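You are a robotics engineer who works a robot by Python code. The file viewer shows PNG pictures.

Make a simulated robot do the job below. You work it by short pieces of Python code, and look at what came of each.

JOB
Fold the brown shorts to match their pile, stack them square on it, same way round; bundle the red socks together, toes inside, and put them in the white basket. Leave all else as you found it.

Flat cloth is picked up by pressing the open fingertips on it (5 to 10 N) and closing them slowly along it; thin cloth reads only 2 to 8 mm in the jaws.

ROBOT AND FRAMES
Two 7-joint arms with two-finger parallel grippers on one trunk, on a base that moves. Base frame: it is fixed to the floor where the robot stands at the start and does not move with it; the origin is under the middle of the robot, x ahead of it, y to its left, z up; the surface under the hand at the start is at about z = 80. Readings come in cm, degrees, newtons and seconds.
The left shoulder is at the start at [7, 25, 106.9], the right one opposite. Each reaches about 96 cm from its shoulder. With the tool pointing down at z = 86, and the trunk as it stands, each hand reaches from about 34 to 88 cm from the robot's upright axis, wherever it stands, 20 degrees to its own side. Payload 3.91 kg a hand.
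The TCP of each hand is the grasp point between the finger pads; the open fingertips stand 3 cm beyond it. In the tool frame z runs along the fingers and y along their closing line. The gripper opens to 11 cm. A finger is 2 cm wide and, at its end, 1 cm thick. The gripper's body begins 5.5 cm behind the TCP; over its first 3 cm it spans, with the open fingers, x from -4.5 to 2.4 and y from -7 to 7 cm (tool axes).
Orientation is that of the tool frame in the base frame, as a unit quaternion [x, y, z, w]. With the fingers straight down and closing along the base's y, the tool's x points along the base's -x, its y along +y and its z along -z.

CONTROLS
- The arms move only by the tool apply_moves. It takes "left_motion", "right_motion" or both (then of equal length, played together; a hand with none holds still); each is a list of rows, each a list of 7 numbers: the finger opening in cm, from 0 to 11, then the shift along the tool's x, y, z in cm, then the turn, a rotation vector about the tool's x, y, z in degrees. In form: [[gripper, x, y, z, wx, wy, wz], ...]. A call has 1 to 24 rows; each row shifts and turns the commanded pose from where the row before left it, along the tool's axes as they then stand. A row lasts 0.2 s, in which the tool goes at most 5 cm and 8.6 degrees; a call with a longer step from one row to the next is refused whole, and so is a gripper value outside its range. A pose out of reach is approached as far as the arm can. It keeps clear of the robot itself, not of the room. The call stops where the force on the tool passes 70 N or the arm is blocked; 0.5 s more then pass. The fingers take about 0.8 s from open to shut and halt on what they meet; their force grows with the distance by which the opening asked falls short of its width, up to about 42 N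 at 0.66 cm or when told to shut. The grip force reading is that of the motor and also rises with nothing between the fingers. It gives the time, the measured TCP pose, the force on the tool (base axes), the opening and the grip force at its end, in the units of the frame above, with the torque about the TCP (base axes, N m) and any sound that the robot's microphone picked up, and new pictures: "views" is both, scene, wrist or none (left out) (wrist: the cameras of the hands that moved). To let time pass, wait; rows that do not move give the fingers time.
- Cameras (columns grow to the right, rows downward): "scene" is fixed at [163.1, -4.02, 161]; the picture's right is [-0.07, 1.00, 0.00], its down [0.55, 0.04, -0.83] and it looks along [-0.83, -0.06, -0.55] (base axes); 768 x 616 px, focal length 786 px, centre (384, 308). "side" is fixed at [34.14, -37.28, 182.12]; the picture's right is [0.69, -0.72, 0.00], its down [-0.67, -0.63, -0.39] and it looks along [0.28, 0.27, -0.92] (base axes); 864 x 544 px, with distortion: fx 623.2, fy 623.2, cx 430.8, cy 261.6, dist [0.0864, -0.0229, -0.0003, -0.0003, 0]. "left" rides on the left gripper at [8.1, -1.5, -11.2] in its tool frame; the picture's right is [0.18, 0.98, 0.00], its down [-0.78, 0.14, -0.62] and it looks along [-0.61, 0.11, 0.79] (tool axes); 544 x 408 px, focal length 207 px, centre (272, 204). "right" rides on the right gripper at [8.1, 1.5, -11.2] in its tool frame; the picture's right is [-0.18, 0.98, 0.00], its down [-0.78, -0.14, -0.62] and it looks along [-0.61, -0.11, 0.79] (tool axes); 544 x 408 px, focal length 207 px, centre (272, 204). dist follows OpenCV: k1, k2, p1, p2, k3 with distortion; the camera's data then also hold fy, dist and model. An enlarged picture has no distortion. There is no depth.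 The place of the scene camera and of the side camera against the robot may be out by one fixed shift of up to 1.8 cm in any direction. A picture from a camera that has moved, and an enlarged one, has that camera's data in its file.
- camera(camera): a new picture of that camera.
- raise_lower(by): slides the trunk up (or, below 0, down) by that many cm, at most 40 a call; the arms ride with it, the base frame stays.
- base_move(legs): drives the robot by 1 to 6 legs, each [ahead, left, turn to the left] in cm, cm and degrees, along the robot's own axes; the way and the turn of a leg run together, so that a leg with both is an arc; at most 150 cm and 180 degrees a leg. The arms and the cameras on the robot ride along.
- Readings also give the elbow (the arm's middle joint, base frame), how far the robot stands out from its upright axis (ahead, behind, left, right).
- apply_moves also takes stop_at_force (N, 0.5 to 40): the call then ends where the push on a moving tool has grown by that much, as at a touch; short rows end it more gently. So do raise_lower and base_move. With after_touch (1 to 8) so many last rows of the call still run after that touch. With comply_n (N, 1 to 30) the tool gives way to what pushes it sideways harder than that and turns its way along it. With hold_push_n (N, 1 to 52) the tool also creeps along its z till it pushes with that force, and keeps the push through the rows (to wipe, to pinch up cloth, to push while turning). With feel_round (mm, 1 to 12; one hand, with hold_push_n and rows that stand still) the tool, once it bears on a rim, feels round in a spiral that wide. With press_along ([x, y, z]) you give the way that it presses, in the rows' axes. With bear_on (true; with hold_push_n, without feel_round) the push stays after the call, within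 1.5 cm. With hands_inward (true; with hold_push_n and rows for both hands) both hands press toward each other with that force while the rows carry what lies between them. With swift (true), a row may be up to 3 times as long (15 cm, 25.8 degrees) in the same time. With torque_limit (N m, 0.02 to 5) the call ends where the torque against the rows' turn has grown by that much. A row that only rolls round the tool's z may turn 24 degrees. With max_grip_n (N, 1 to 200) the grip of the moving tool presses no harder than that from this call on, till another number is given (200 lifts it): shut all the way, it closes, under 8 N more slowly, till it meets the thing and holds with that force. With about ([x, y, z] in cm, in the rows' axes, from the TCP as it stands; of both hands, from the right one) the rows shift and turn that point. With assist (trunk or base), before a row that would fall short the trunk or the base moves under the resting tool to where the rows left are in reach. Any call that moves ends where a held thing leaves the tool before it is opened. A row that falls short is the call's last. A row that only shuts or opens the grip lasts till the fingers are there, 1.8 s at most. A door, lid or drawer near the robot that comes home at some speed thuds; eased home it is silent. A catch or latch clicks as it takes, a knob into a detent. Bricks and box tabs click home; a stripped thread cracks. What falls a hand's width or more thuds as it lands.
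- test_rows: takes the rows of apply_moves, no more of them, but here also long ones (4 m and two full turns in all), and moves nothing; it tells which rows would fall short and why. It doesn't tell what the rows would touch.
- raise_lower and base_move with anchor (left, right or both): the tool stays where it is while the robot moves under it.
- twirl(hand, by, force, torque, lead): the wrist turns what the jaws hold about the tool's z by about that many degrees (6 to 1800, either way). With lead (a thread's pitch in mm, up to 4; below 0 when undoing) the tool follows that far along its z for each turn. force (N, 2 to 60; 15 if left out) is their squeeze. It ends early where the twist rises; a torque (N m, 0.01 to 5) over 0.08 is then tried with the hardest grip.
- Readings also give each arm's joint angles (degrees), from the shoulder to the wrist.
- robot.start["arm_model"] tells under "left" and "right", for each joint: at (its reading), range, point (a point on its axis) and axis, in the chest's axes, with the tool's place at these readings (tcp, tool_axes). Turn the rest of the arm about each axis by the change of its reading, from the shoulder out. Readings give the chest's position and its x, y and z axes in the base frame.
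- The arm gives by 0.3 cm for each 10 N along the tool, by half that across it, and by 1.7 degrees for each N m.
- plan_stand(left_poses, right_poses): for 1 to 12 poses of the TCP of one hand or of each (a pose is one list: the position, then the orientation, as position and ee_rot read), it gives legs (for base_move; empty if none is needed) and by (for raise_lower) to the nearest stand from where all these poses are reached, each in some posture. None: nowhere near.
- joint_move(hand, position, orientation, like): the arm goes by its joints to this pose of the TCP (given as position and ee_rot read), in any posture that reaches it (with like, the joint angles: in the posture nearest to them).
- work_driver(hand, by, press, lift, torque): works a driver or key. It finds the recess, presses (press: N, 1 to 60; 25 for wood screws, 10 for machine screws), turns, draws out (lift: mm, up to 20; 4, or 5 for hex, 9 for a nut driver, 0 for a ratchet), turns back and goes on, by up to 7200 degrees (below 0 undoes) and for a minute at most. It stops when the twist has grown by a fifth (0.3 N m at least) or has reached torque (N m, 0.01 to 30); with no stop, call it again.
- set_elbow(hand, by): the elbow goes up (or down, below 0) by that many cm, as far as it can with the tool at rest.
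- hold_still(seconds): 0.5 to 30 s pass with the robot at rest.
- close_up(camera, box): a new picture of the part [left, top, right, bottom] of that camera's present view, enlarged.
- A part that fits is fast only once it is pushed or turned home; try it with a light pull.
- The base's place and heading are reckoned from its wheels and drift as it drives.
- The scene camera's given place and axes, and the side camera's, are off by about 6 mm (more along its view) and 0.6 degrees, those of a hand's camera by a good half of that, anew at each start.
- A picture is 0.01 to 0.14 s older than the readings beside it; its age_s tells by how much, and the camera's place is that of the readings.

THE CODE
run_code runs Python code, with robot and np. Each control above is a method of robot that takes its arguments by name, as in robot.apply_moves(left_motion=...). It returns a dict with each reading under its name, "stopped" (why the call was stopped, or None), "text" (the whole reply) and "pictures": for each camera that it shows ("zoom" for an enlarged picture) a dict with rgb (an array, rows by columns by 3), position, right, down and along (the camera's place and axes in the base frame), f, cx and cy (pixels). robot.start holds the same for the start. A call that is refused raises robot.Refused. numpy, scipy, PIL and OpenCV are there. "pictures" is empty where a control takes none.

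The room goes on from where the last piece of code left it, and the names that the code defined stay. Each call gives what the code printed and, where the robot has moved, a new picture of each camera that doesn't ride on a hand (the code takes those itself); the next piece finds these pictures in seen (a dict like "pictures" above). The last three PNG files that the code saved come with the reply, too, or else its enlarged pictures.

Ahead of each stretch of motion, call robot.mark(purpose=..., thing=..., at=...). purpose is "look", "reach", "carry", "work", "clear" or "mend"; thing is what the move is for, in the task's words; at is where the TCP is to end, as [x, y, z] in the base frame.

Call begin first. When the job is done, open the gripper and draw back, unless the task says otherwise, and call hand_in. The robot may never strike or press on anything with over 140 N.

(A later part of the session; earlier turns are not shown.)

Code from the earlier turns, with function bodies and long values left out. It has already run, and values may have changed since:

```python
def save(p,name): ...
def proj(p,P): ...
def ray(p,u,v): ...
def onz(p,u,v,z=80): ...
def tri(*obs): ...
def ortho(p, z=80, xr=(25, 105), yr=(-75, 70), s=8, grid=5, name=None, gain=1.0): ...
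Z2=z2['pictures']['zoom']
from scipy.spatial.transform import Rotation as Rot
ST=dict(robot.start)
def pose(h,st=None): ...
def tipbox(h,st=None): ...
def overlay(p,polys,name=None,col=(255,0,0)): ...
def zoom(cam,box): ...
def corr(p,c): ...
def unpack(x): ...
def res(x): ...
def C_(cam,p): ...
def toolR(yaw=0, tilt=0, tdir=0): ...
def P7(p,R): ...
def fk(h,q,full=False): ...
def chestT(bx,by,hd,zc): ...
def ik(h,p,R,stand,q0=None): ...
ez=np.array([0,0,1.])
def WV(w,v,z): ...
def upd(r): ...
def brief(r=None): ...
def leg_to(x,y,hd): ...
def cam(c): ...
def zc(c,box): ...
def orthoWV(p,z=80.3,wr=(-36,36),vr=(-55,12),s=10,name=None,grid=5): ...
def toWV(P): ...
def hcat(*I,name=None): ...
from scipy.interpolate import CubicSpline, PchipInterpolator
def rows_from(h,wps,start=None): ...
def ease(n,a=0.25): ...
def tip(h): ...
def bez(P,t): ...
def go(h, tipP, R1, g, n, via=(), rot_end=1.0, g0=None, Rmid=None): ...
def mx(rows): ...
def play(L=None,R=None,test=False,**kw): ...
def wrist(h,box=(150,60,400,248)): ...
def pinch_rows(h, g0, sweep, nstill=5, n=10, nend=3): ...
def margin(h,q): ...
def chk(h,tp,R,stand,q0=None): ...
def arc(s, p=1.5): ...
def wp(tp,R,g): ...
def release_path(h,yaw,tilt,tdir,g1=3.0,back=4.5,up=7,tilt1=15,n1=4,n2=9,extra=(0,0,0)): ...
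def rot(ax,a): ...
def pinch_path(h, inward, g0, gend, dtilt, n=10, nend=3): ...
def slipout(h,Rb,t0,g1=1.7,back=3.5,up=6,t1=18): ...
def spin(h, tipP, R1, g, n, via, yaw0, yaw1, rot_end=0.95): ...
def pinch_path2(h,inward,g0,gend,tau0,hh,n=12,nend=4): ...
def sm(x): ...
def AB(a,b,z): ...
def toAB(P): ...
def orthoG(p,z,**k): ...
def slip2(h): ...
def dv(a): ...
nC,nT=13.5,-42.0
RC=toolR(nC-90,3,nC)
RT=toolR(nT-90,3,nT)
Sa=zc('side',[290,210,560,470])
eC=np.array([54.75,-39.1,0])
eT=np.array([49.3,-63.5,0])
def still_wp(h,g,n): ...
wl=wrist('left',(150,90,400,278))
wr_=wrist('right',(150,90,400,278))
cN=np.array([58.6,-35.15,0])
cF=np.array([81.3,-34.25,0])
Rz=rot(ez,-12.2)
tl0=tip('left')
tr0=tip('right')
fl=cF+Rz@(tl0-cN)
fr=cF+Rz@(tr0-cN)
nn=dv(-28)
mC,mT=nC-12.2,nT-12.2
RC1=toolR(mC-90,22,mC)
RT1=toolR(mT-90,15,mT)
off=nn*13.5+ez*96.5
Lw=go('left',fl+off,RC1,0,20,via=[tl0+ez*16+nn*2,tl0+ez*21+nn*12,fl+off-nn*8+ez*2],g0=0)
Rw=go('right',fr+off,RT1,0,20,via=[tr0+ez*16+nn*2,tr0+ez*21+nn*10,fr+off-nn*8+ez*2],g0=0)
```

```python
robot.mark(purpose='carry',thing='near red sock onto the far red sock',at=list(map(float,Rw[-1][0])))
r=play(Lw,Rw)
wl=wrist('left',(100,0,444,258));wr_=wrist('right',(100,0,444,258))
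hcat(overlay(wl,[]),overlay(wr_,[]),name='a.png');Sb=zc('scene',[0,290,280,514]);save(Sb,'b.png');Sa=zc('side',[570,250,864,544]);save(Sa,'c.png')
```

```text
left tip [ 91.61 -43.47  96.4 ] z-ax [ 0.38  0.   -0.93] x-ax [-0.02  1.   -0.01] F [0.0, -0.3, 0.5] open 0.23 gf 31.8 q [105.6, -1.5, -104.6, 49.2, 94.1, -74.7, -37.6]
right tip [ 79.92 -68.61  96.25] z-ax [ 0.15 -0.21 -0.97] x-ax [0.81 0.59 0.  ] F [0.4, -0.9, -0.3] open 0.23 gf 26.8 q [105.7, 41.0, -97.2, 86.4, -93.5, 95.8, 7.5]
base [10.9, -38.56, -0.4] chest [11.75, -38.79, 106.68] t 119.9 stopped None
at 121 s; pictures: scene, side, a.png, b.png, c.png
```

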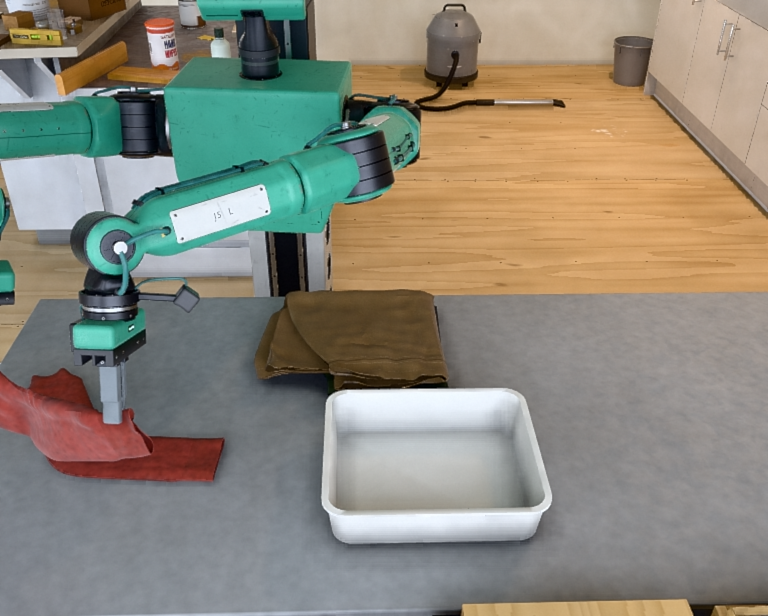

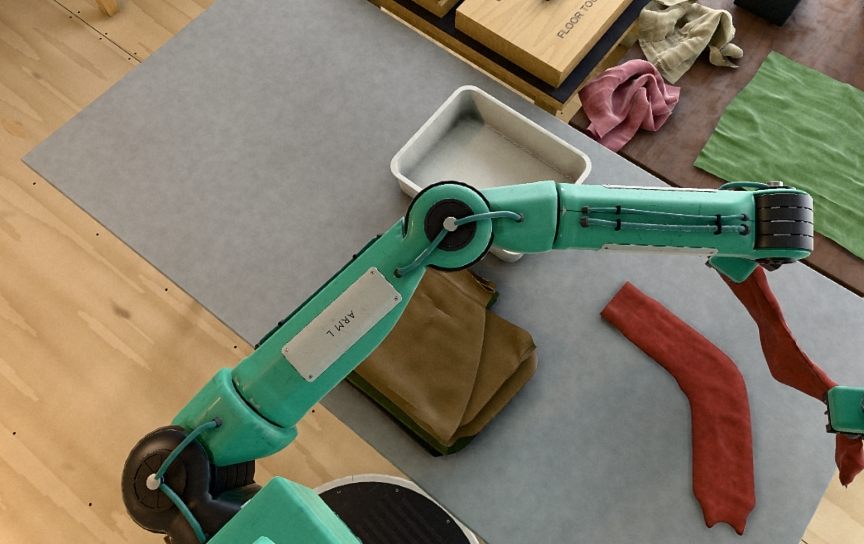

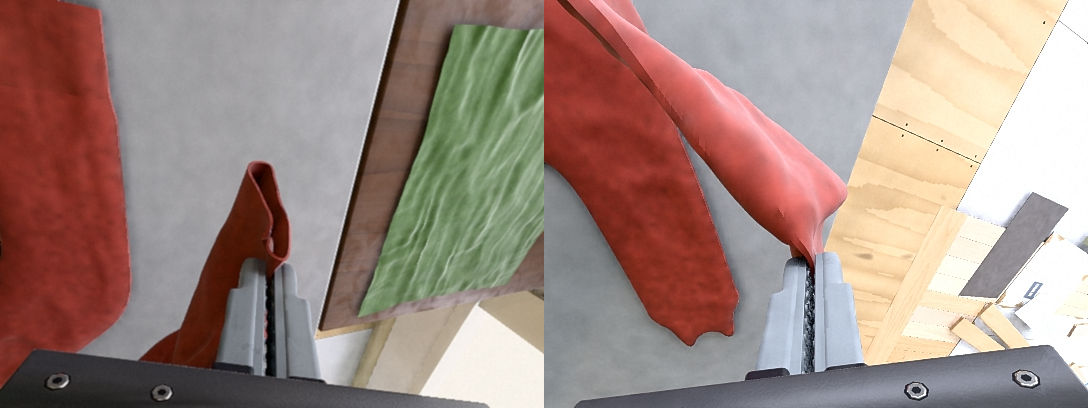

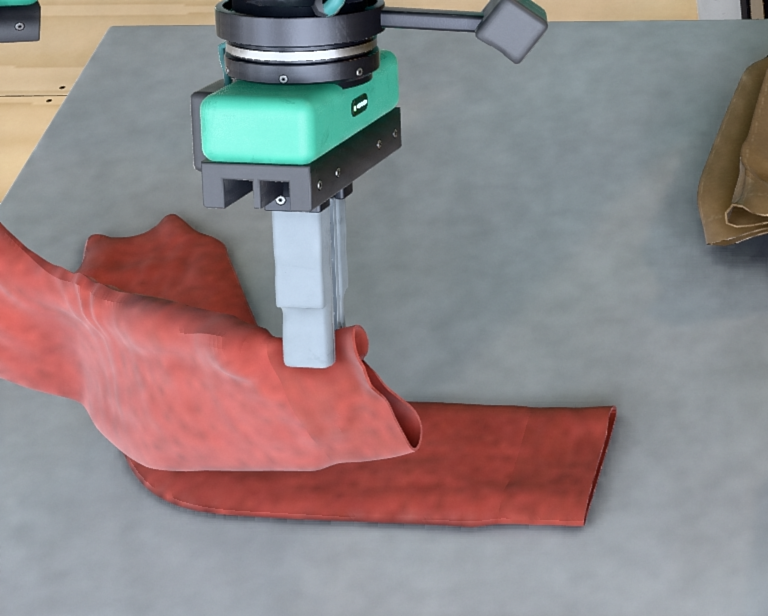

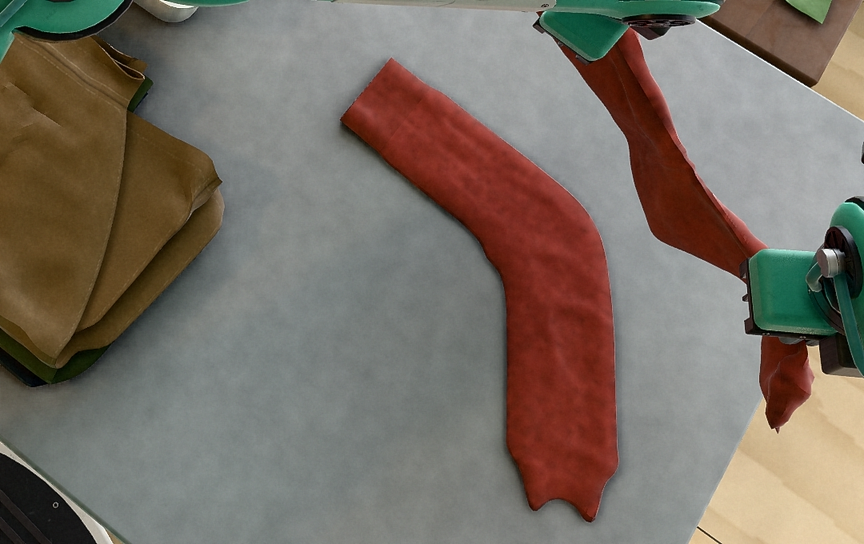

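```python
for p,uv in ((Sa,(655,238)),(Sb,(140,468)),(Sb,(110,445))):
    o,d=ray(p,*uv);t=((tip('left')-o)@nn)/(d@nn);print(o+d*t)
print(tri((Sa,655,238),(Sb,135,466)))
```

```text
[ 83.35 -58.99  88.53]
[ 83.78 -58.19  80.57]
[ 82.72 -60.18  81.05]
(array([ 85.71, -58.79,  82.79]), [1.56, 1.56])
at 121 s; pictures: none, as the robot has not moved
```

```python
key=np.array([(13.3,96.3),(12.0,93.8),(6.6,87.8),(1.9,82.8),(0,81.6)])
Ls=np.concatenate([[0],np.cumsum(np.linalg.norm(np.diff(key,axis=0),axis=1))]);sp=PchipInterpolator(Ls/Ls[-1],key)
Lw=[];Rw=[]
for s in ease(16,0.2):
    a,z=sp(s);Lw.append(wp(fl+nn*a+ez*z,toolR(mC-90,22+15*s,mC),0));Rw.append(wp(fr+nn*a+ez*(z-0.1),toolR(mT-90,15+22*s,mT),0))
r=play(Lw,Rw,test=True)
robot.mark(purpose='carry',thing='near red sock onto the far red sock',at=list(map(float,Rw[-1][0])))
if 'every row' in r['text']:
    r=play(Lw,Rw)
    wl=wrist('left',(100,0,444,258));wr_=wrist('right',(100,0,444,258))
    hcat(overlay(wl,[]),overlay(wr_,[]),name='a.png');Sb=zc('scene',[0,290,280,514]);save(Sb,'b.png');Sa=zc('side',[570,250,864,544]);save(Sa,'c.png')
```

```text
{'left_motion': (np.float64(1.53), np.float64(1.1)), 'right_motion': (np.float64(1.55), np.float64(1.61))}
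every row is in reach
left tip [ 79.41 -37.23  81.59] z-ax [ 0.6   0.02 -0.8 ] x-ax [-0.03  1.    0.  ] F [0.4, 0.4, 0.3] open 0.23 gf 31.9 q [104.6, 14.5, -119.1, 98.0, 60.0, -62.7, 8.4]
right tip [ 67.92 -62.32  81.49] z-ax [ 0.35 -0.49 -0.8 ] x-ax [ 0.81  0.58 -0.01] F [0.7, -1.7, 0.0] open 0.26 gf 26.4 q [98.2, 35.7, -111.4, 116.3, -117.6, 99.0, 45.8]
base [10.9, -38.56, -0.4] chest [11.68, -38.71, 106.56] t 124.3 stopped None
at 124 s; pictures: scene, side, a.png, b.png, c.png
```

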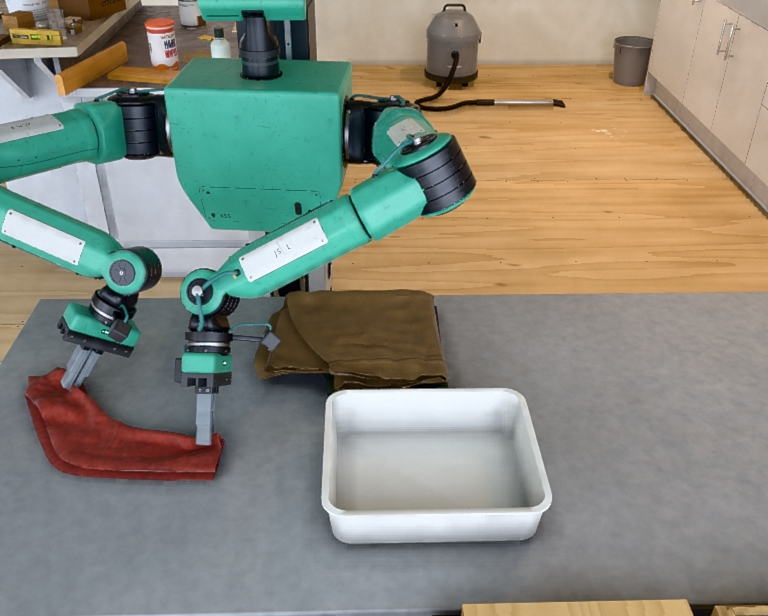

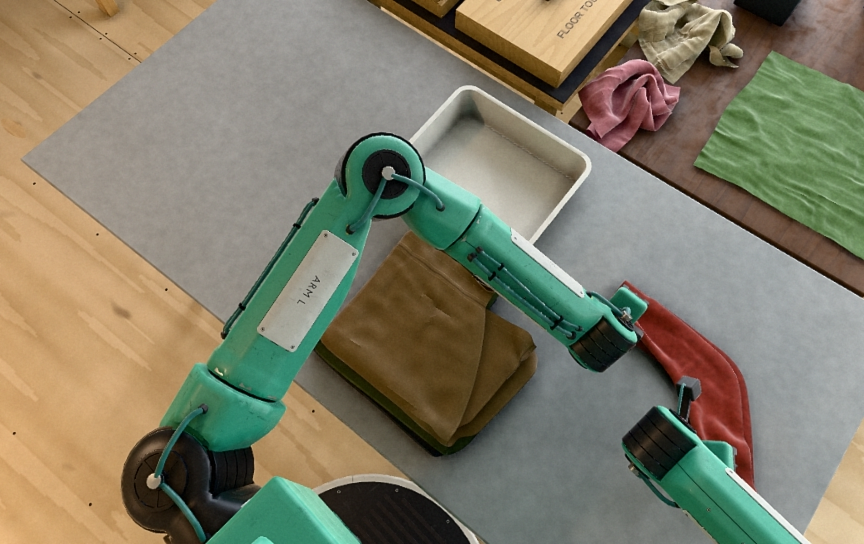

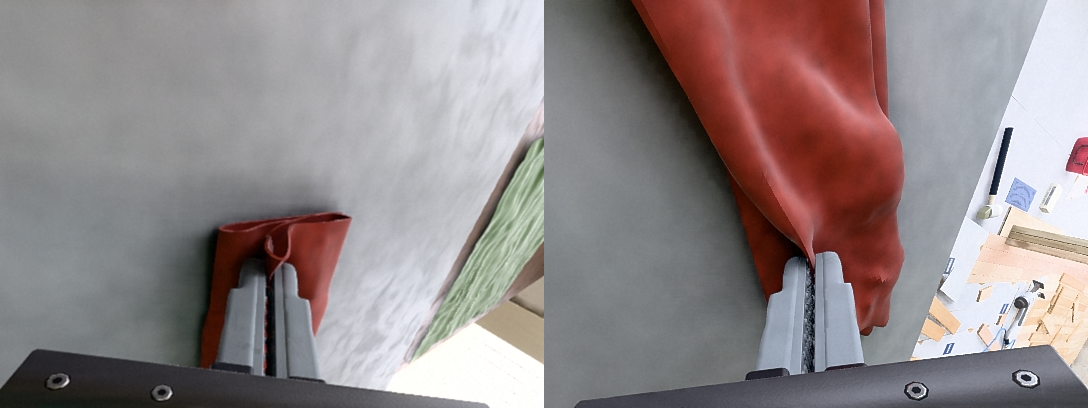

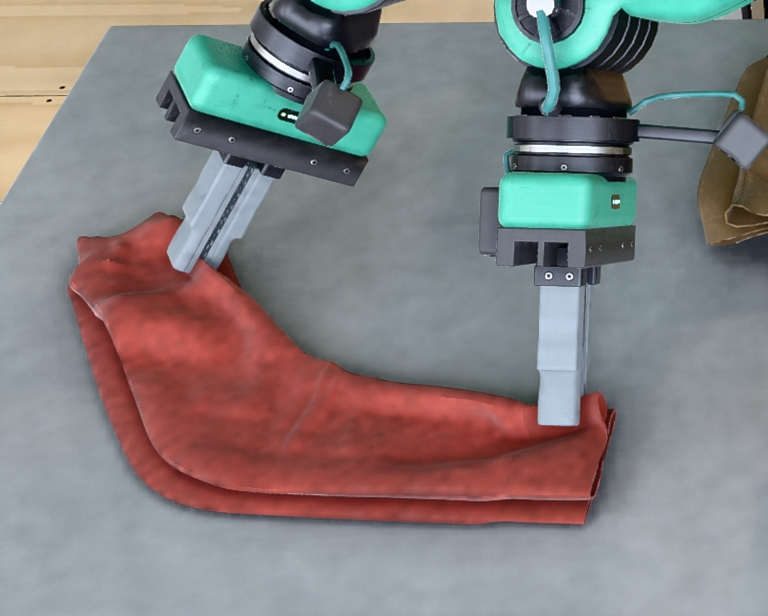

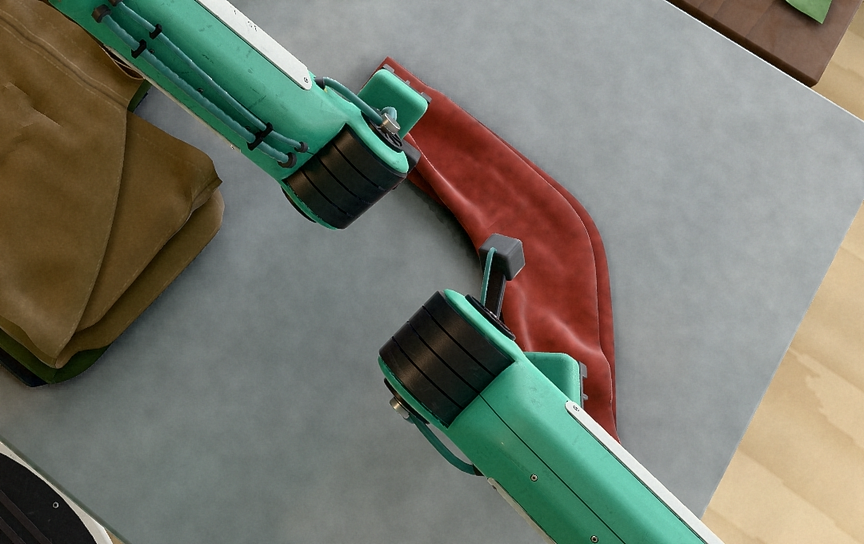

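```python
def slip3(h,yaw,t0,m,g1=1.7,back=3.5,up=2.0,t1=25,n=5,rise=0.2):
    p=tip(h);g0=ST[h+'_opening'];d=dv(m);nup=np.cos(np.radians(t0))*d+np.sin(np.radians(t0))*ez;W=[]
    for s in (0.5,1,1):W.append(wp(p+nup*(g1-g0)/2*s*0.9,toolR(yaw,t0,m),g1))
    q=p+nup*(g1-g0)/2*0.9
    for i in range(1,n+1):
        s=i/n;W.append(wp(bez([q,q-d*back*0.7+ez*rise,q-d*back+ez*up],s),toolR(yaw,t0+(t1-t0)*s,m),g1))
    return W
def go_from(w0,tipP,R1,g,n,via=(),rot_end=1.0):
    # like go(), but from a planned waypoint
    save_=dict(ST);ST['x_position']=list(w0[0]);ST['x_ee_rot']=list(Rot.from_matrix(w0[1]).as_quat());ST['x_opening']=w0[2]
    return go('x',tipP,R1,g,n,via=via,rot_end=rot_end)
def tp_of(w): return w[0]+3*w[1][:,2]
Lw=slip3('left',mC-90,37,mC);Rw=slip3('right',mT-90,37,mT)
fd=35.5   # direction from toe to heel
Lw+=go_from(Lw[-1],np.array([64,-8,97.]),toolR(-90),3,16,via=[tp_of(Lw[-1])+[-3,0,13]])
RToe=toolR(fd-90,4,fd);hr=np.array([64.8,-66.6,84.5])
Rw+=go_from(Rw[-1],hr,RToe,6,16,via=[tp_of(Rw[-1])+[-1.5,0,3.5],hr+[0,0,2.5]])
r=play(Lw,Rw,test=True)
robot.mark(purpose='reach',thing='toes of the red socks',at=list(map(float,Rw[-1][0])))
if 'every row' in r['text']:
    r=play(Lw,Rw)
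    wr_=wrist('right',(100,20,444,278))
    hcat(overlay(wr_,tipbox('right')),ortho(wr_,z=80.6,xr=(56,78),yr=(-76,-54),s=26,grid=1),name='a.png')
    Sa=zc('side',[570,250,864,544]);Sb=zc('scene',[0,290,280,514]);kw=dict(z=80.8,xr=(56,92),yr=(-76,-30),s=14,grid=2);hcat(ortho(Sa,**kw),ortho(Sb,**kw),name='b.png');save(Sb,'c.png')
```

```text
{'left_motion': (np.float64(2.84), np.float64(2.4)), 'right_motion': (np.float64(0.85), np.float64(6.99))}
every row is in reach
left tip [64.07 -8.03 97.05] z-ax [ 0. -0. -1.] x-ax [ 0.  1. -0.] F [0.1, -0.1, 0.0] open 2.94 gf 0.0 q [122.3, 57.7, -111.3, 110.3, 107.8, -90.0, -40.5]
right tip [ 64.82 -66.6   84.49] z-ax [ 0.06  0.05 -1.  ] x-ax [-0.58  0.81  0.  ] F [0.0, -0.1, 0.4] open 5.9 gf 0.0 q [99.5, 58.2, -101.8, 114.4, -88.6, 80.5, -69.9]
base [10.9, -38.56, -0.4] chest [11.58, -38.67, 106.66] t 130.2 stopped None
at 130 s; pictures: scene, side, a.png, b.png, c.png
```

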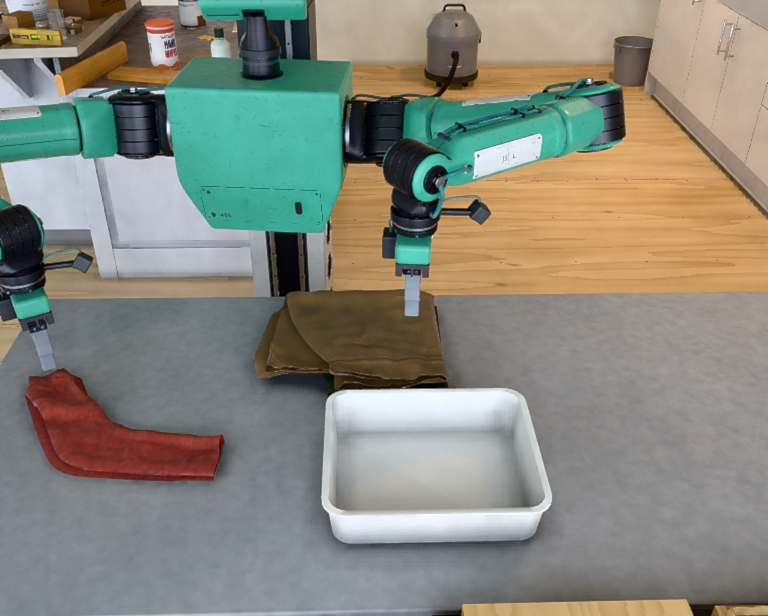

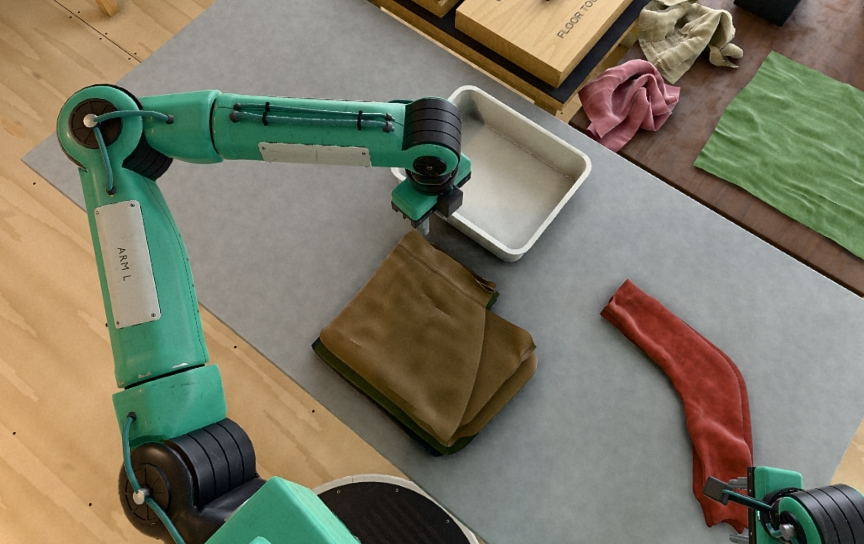

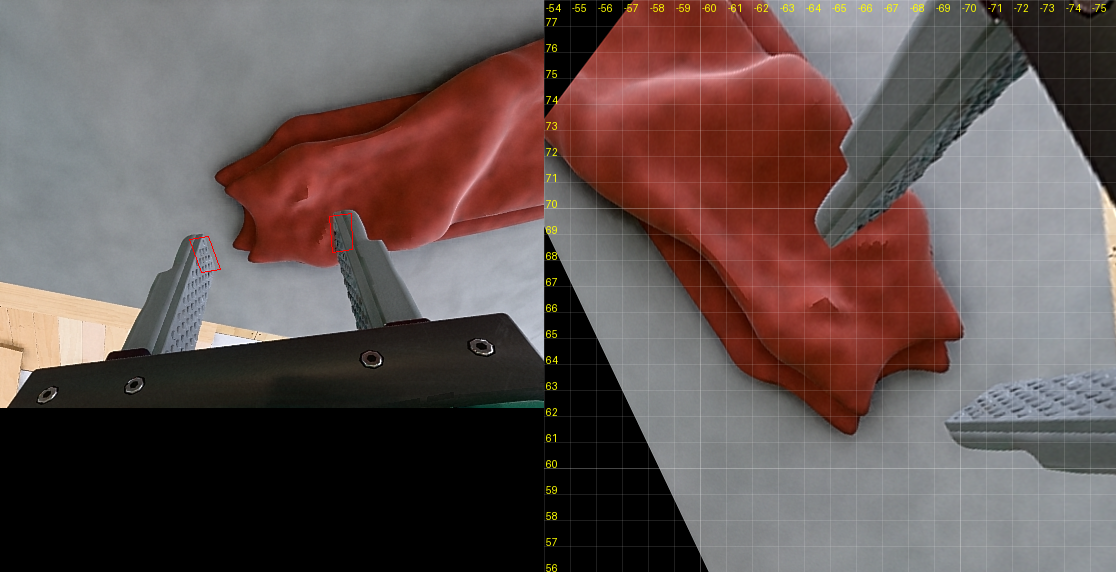

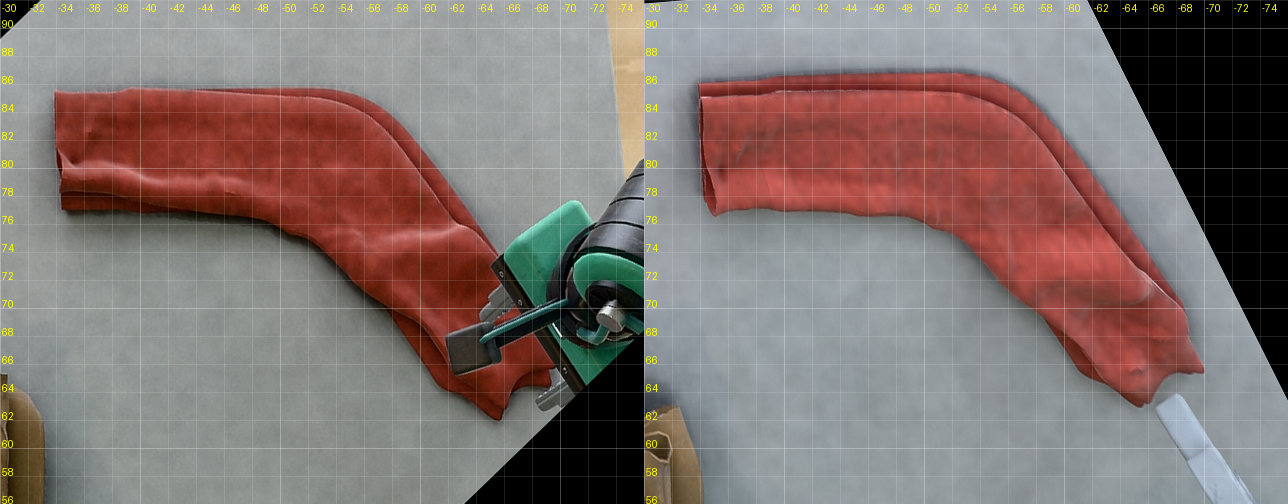

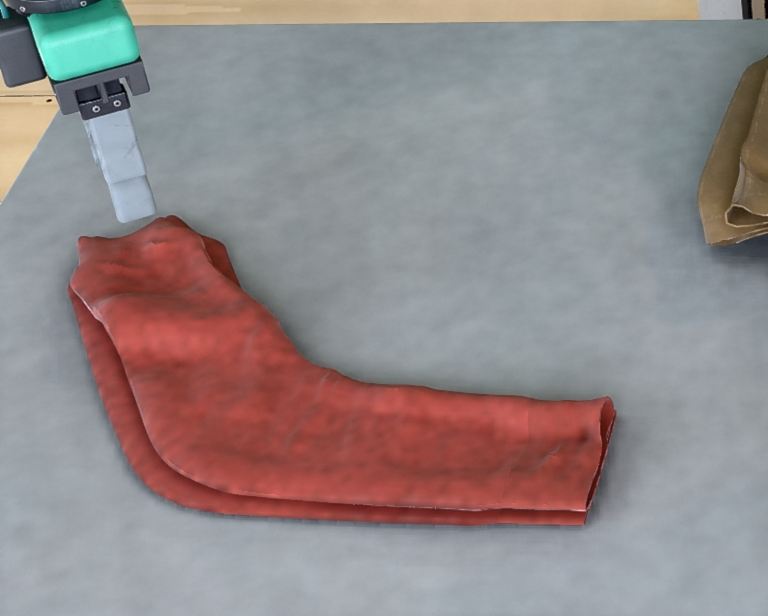

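```python
T0=np.array([63.65,-67.3,0]);ff=dv(fd);fn=dv(fd+90)
def FT(f,z,l=0): return T0+ff*f+fn*l+ez*z
RToe=toolR(fd-90,5,fd)
robot.mark(purpose='reach',thing='toes of the red socks',at=list(map(float,FT(3.6,83.3))))
r=play(None,go('right',FT(1.8,80.9,-0.2),RToe,5,5))
r=upd(robot.apply_moves(right_motion=[[5,0,0,0,0,0,0]]*5,hold_push_n=7,bear_on=True));brief()
print('moment',np.array(ST['right_moment'])@np.cross(-ez,ff),ST['right_moment'])
w1=wrist('right',(150,90,400,278))
Rw=pinch_path2('right',ff,5,0.8,5,0.5,n=12)
r=play(None,Rw,hold_push_n=7)
hcat(overlay(w1,[]),overlay(wrist('right',(150,90,400,278)),[]),name='a.png');save(zoom('scene',[0,330,130,434]),'b.png')
print((tip('right')-T0)@ff)
```

```text
left tip [64.08 -8.04 97.04] z-ax [ 0. -0. -1.] x-ax [ 0.  1. -0.] F [0.1, 0.0, 0.0] open 2.94 gf 0.1 q [122.3, 57.7, -111.3, 110.3, 107.8, -90.0, -40.5]
right tip [ 65.18 -66.44  80.89] z-ax [ 0.07  0.04 -1.  ] x-ax [-0.58  0.81 -0.  ] F [0.5, 0.0, 0.4] open 5.1 gf 0.0 q [97.0, 57.4, -104.4, 113.7, -91.9, 76.3, -69.4]
base [10.9, -38.56, -0.4] chest [11.6, -38.67, 106.69] t 131.5 stopped None
left tip [64.   -8.02 97.07] z-ax [ 0.   -0.01 -1.  ] x-ax [ 0.    1.   -0.01] F [-0.2, 0.0, 0.2] open 2.94 gf 0.0 q [122.3, 57.7, -111.3, 110.3, 107.8, -90.0, -40.5]
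right tip [ 65.21 -66.39  80.19] z-ax [ 0.07  0.04 -1.  ] x-ax [-0.58  0.81 -0.  ] F [-1.5, -1.4, 9.3] open 5.12 gf 0.7 q [96.1, 57.1, -104.6, 113.3, -92.5, 75.7, -69.4]
base [10.9, -38.56, -0.4] chest [11.5, -38.64, 106.69] t 132.7 stopped None
moment -0.34414950530000754 [-0.13, 0.33, 0.01]
left tip [64.03 -8.01 97.06] z-ax [ 0. -0. -1.] x-ax [ 0.  1. -0.] F [0.0, 0.3, 0.0] open 2.94 gf 0.1 q [122.3, 57.6, -111.3, 110.2, 107.8, -90.0, -40.5]
right tip [ 66.95 -65.21  80.26] z-ax [ 0.23  0.16 -0.96] x-ax [-0.58  0.82 -0.  ] F [-0.8, -0.8, 7.3] open 0.52 gf 26.9 q [93.7, 60.5, -102.7, 116.3, -98.9, 65.7, -68.0]
base [10.9, -38.56, -0.4] chest [11.52, -38.65, 106.67] t 136.4 stopped None
3.902925253001976
at 136 s; pictures: scene, side, a.png, b.png
```

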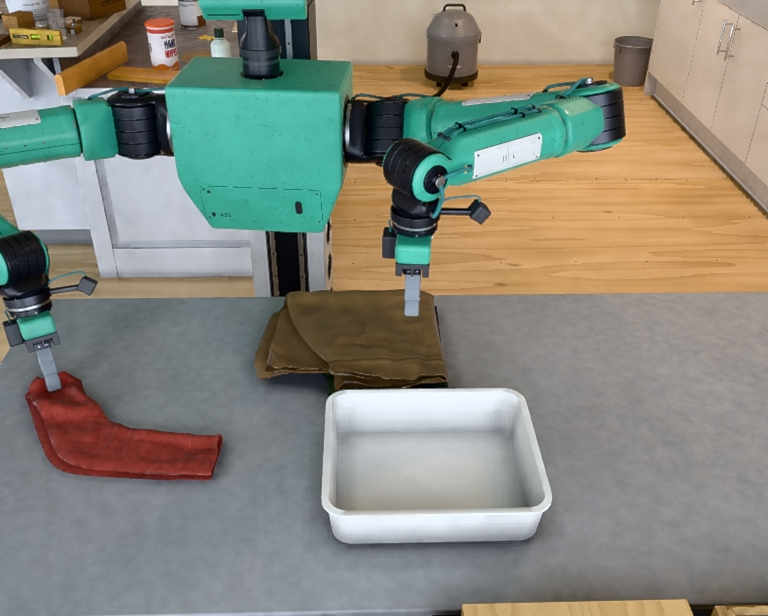

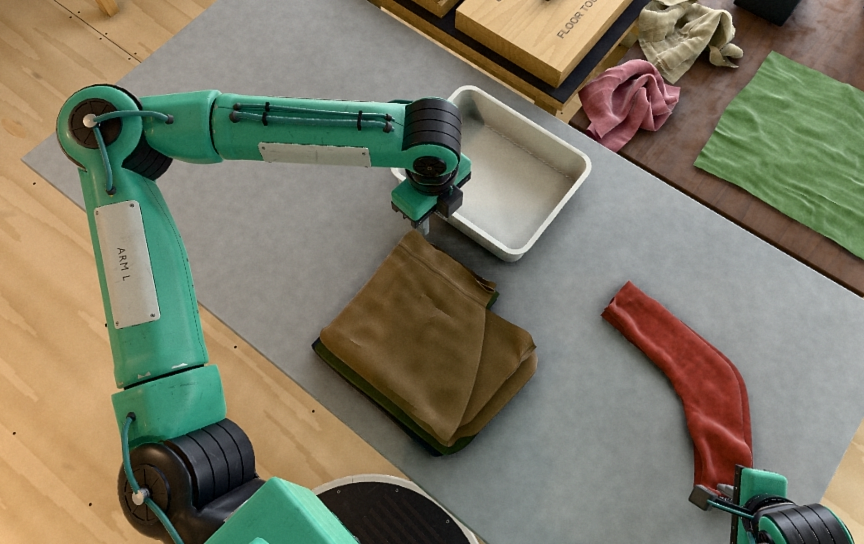

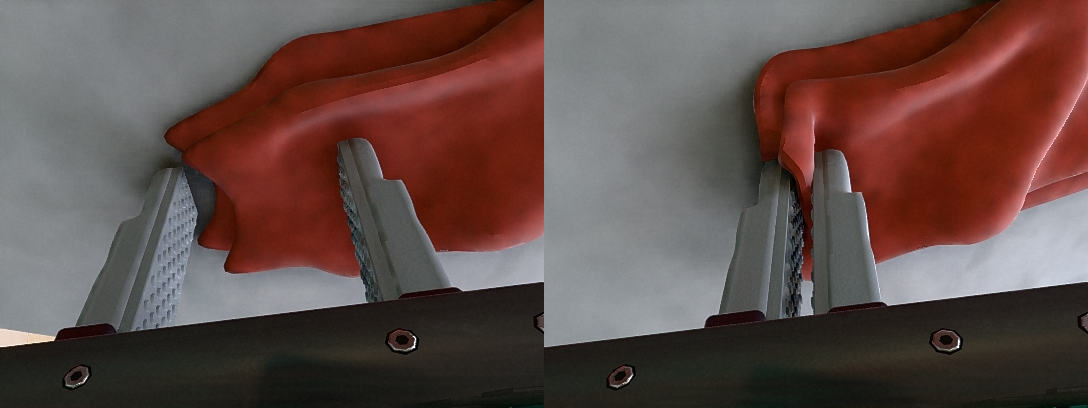

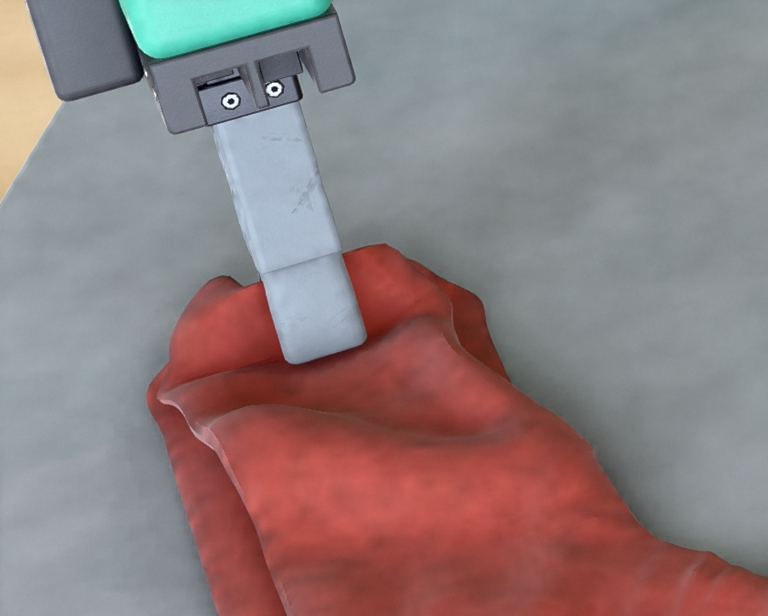

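```python
def flip_path(h,p1,H,yaw0,yaw1,t0,t1,m0,m1,n=18,pw=1.7,side=np.zeros(3)):
    # arc of the fingertips to p1; the lean goes from t0 (toward heading m0) to t1 (toward m1)
    p0=tip(h);W=[]
    for s in ease(n,0.2):
        if s<0.5:c,k=arc(2*s,pw);u=0.5*(1-c)
        else:k,c=arc(2*s-1,pw);u=0.5*(1+c)
        q=p0+(p1-p0)*u+ez*H*k+side*k;m=m0+(m1-m0)*s
        W.append(wp(q,toolR(yaw0+(yaw1-yaw0)*s,t0+(t1-t0)*s,m),0))
    return W
Rw=flip_path('right',FT(14.6,82.5,0.1),4.4,fd-90,fd-90,16,-40,fd,fd)
r=play(None,Rw,test=True)
robot.mark(purpose='work',thing='roll the red socks from the toes',at=list(map(float,Rw[-1][0])))
def look_socks(z=81.3):
    global Sa,Sb
    save(wrist('right',(100,20,444,278)),'a.png')
    Sa=zc('side',[570,250,864,544]);Sb=zc('scene',[0,330,250,530]);kw=dict(z=z,xr=(60,92),yr=(-72,-28),s=15,grid=2);hcat(ortho(Sa,**kw),ortho(Sb,**kw),name='b.png');save(Sb,'c.png')
if 'every row' in r['text']:
    r=play(None,Rw);look_socks()
```

```text
{'right_motion': (np.float64(1.3), np.float64(3.64))}
every row is in reach
left tip [64.07 -7.94 97.03] z-ax [ 0.   -0.01 -1.  ] x-ax [ 0.    1.   -0.01] F [0.1, 0.1, 0.1] open 2.94 gf 0.1 q [122.4, 57.8, -111.3, 110.5, 107.8, -90.0, -40.4]
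right tip [ 75.47 -58.74  82.32] z-ax [-0.52 -0.37 -0.77] x-ax [-0.58  0.81  0.  ] F [0.9, -0.9, -0.4] open 0.49 gf 26.5 q [96.2, 12.8, -117.6, 55.6, -67.8, 112.0, -87.4]
base [10.9, -38.56, -0.4] chest [11.69, -38.56, 106.68] t 141.1 stopped None
at 141 s; pictures: scene, side, a.png, b.png, c.png
```

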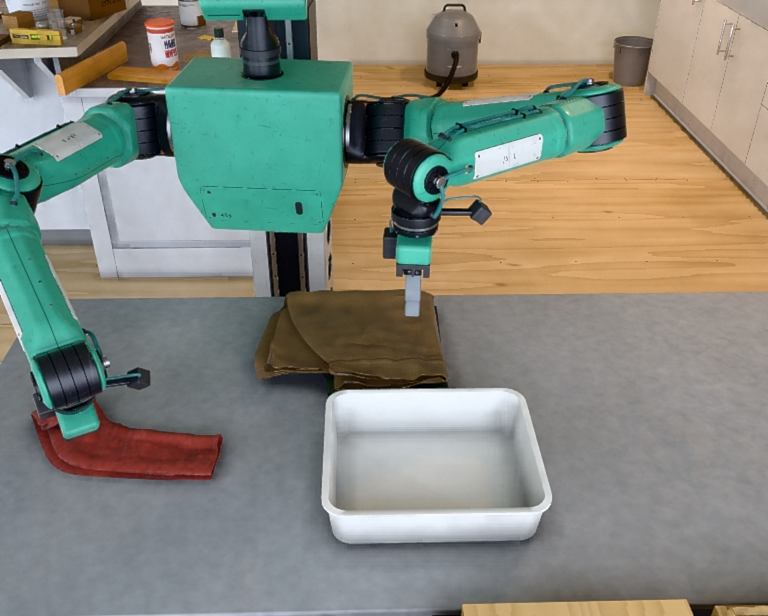

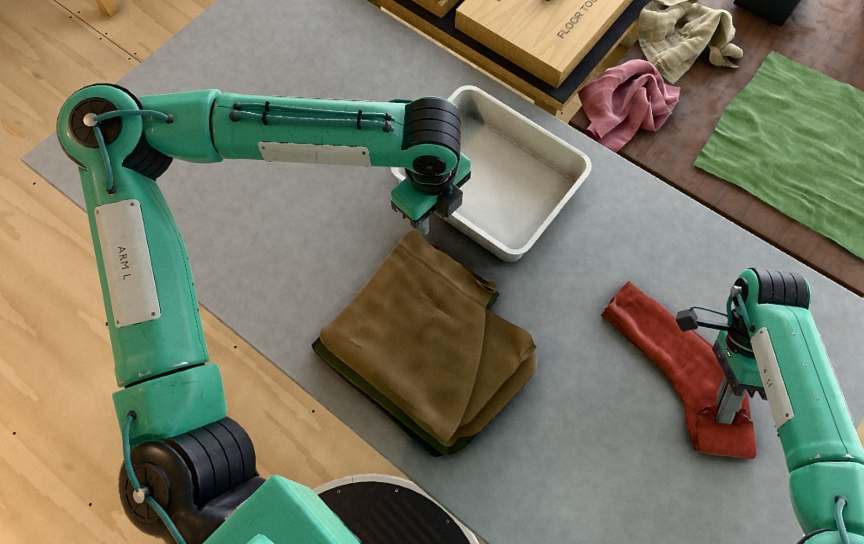

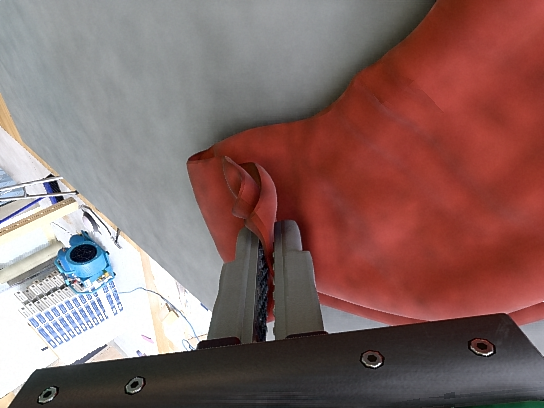

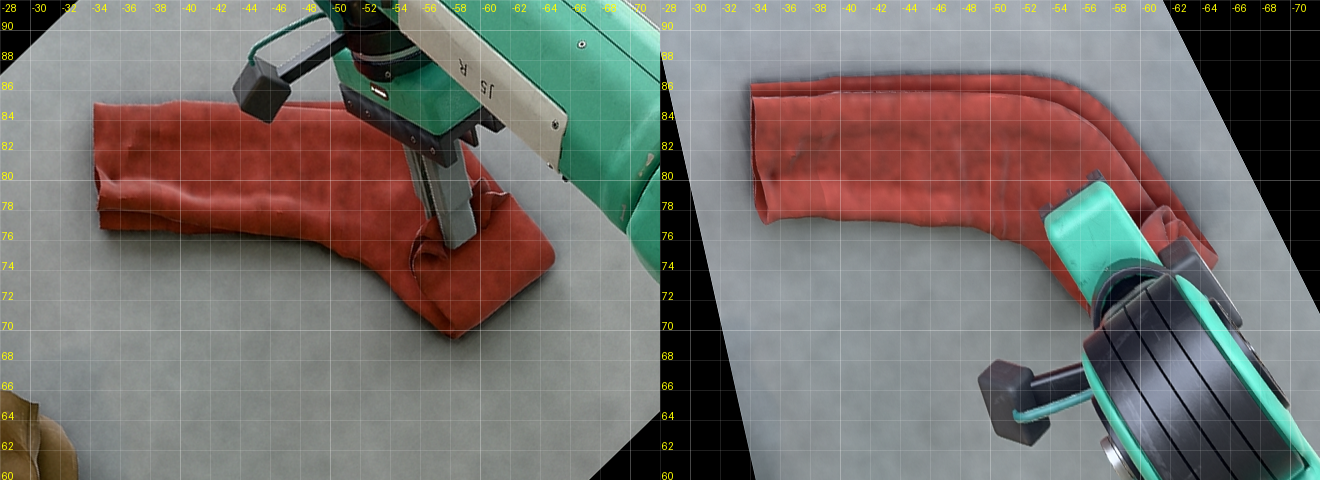

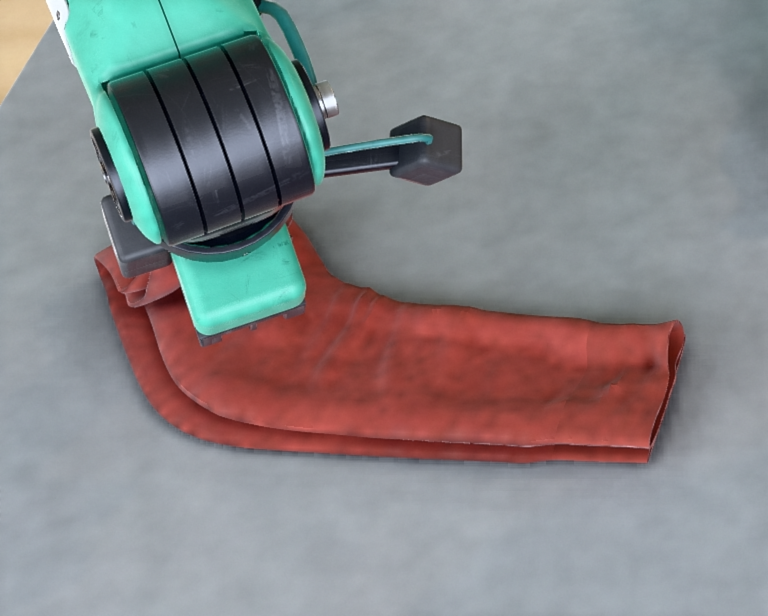

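```python
def slip4(h,yaw,t0,m,g1=1.7,back=4.5,t1=22,n=6,share=0.15,dz=-0.1):
    # fingers point toward heading m; they slip out the other way, staying low
    p=tip(h);g0=ST[h+'_opening'];d=dv(m);nup=np.cos(np.radians(t0))*d+np.sin(np.radians(t0))*ez;W=[]
    for s in (0.5,1,1):W.append(wp(p+nup*(g1-g0)/2*s*share,toolR(yaw,t0,m),g1))
    q=p+nup*(g1-g0)/2*share
    for i in range(1,n+1):
        s=i/n;W.append(wp(q-d*back*s+ez*(dz*s+1.2*max(0,s-0.7)**2/0.09),toolR(yaw,t0+(t1-t0)*s,m),g1))
    return W
Rw=slip4('right',fd-90,40,fd+180)
RN=toolR(fd-90,8,fd);hr=FT(11.6,86)
Rw+=go_from(Rw[-1],hr,RN,5.2,11,via=[tp_of(Rw[-1])+ff*1.0+ez*4.5,hr+ff*2+ez*1.5])
r=play(None,Rw,test=True)
robot.mark(purpose='reach',thing='folded toe end of the red socks',at=list(map(float,Rw[-1][0])))
if 'every row' in r['text']:
    r=play(None,Rw);look_socks()
    wr_=wrist('right',(100,20,444,278));hcat(overlay(wr_,tipbox('right')),ortho(wr_,z=81.0,xr=(64,88),yr=(-70,-46),s=24,grid=1),name='a.png')
```

```text
{'right_motion': (np.float64(1.29), np.float64(3.33))}
every row is in reach
left tip [64.07 -8.01 97.03] z-ax [ 0.   -0.01 -1.  ] x-ax [ 0.    1.   -0.01] F [-0.1, -0.1, 0.1] open 2.94 gf 0.0 q [122.3, 57.7, -111.3, 110.4, 107.8, -90.0, -40.5]
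right tip [ 73.11 -60.64  85.98] z-ax [ 0.11  0.08 -0.99] x-ax [-0.58  0.81  0.  ] F [0.5, 0.0, 0.1] open 5.2 gf 0.0 q [106.0, 44.7, -109.7, 101.0, -83.1, 71.9, -71.7]
base [10.9, -38.56, -0.4] chest [11.63, -38.64, 106.69] t 145.6 stopped None
at 146 s; pictures: scene, side, b.png, c.png, a.png
```

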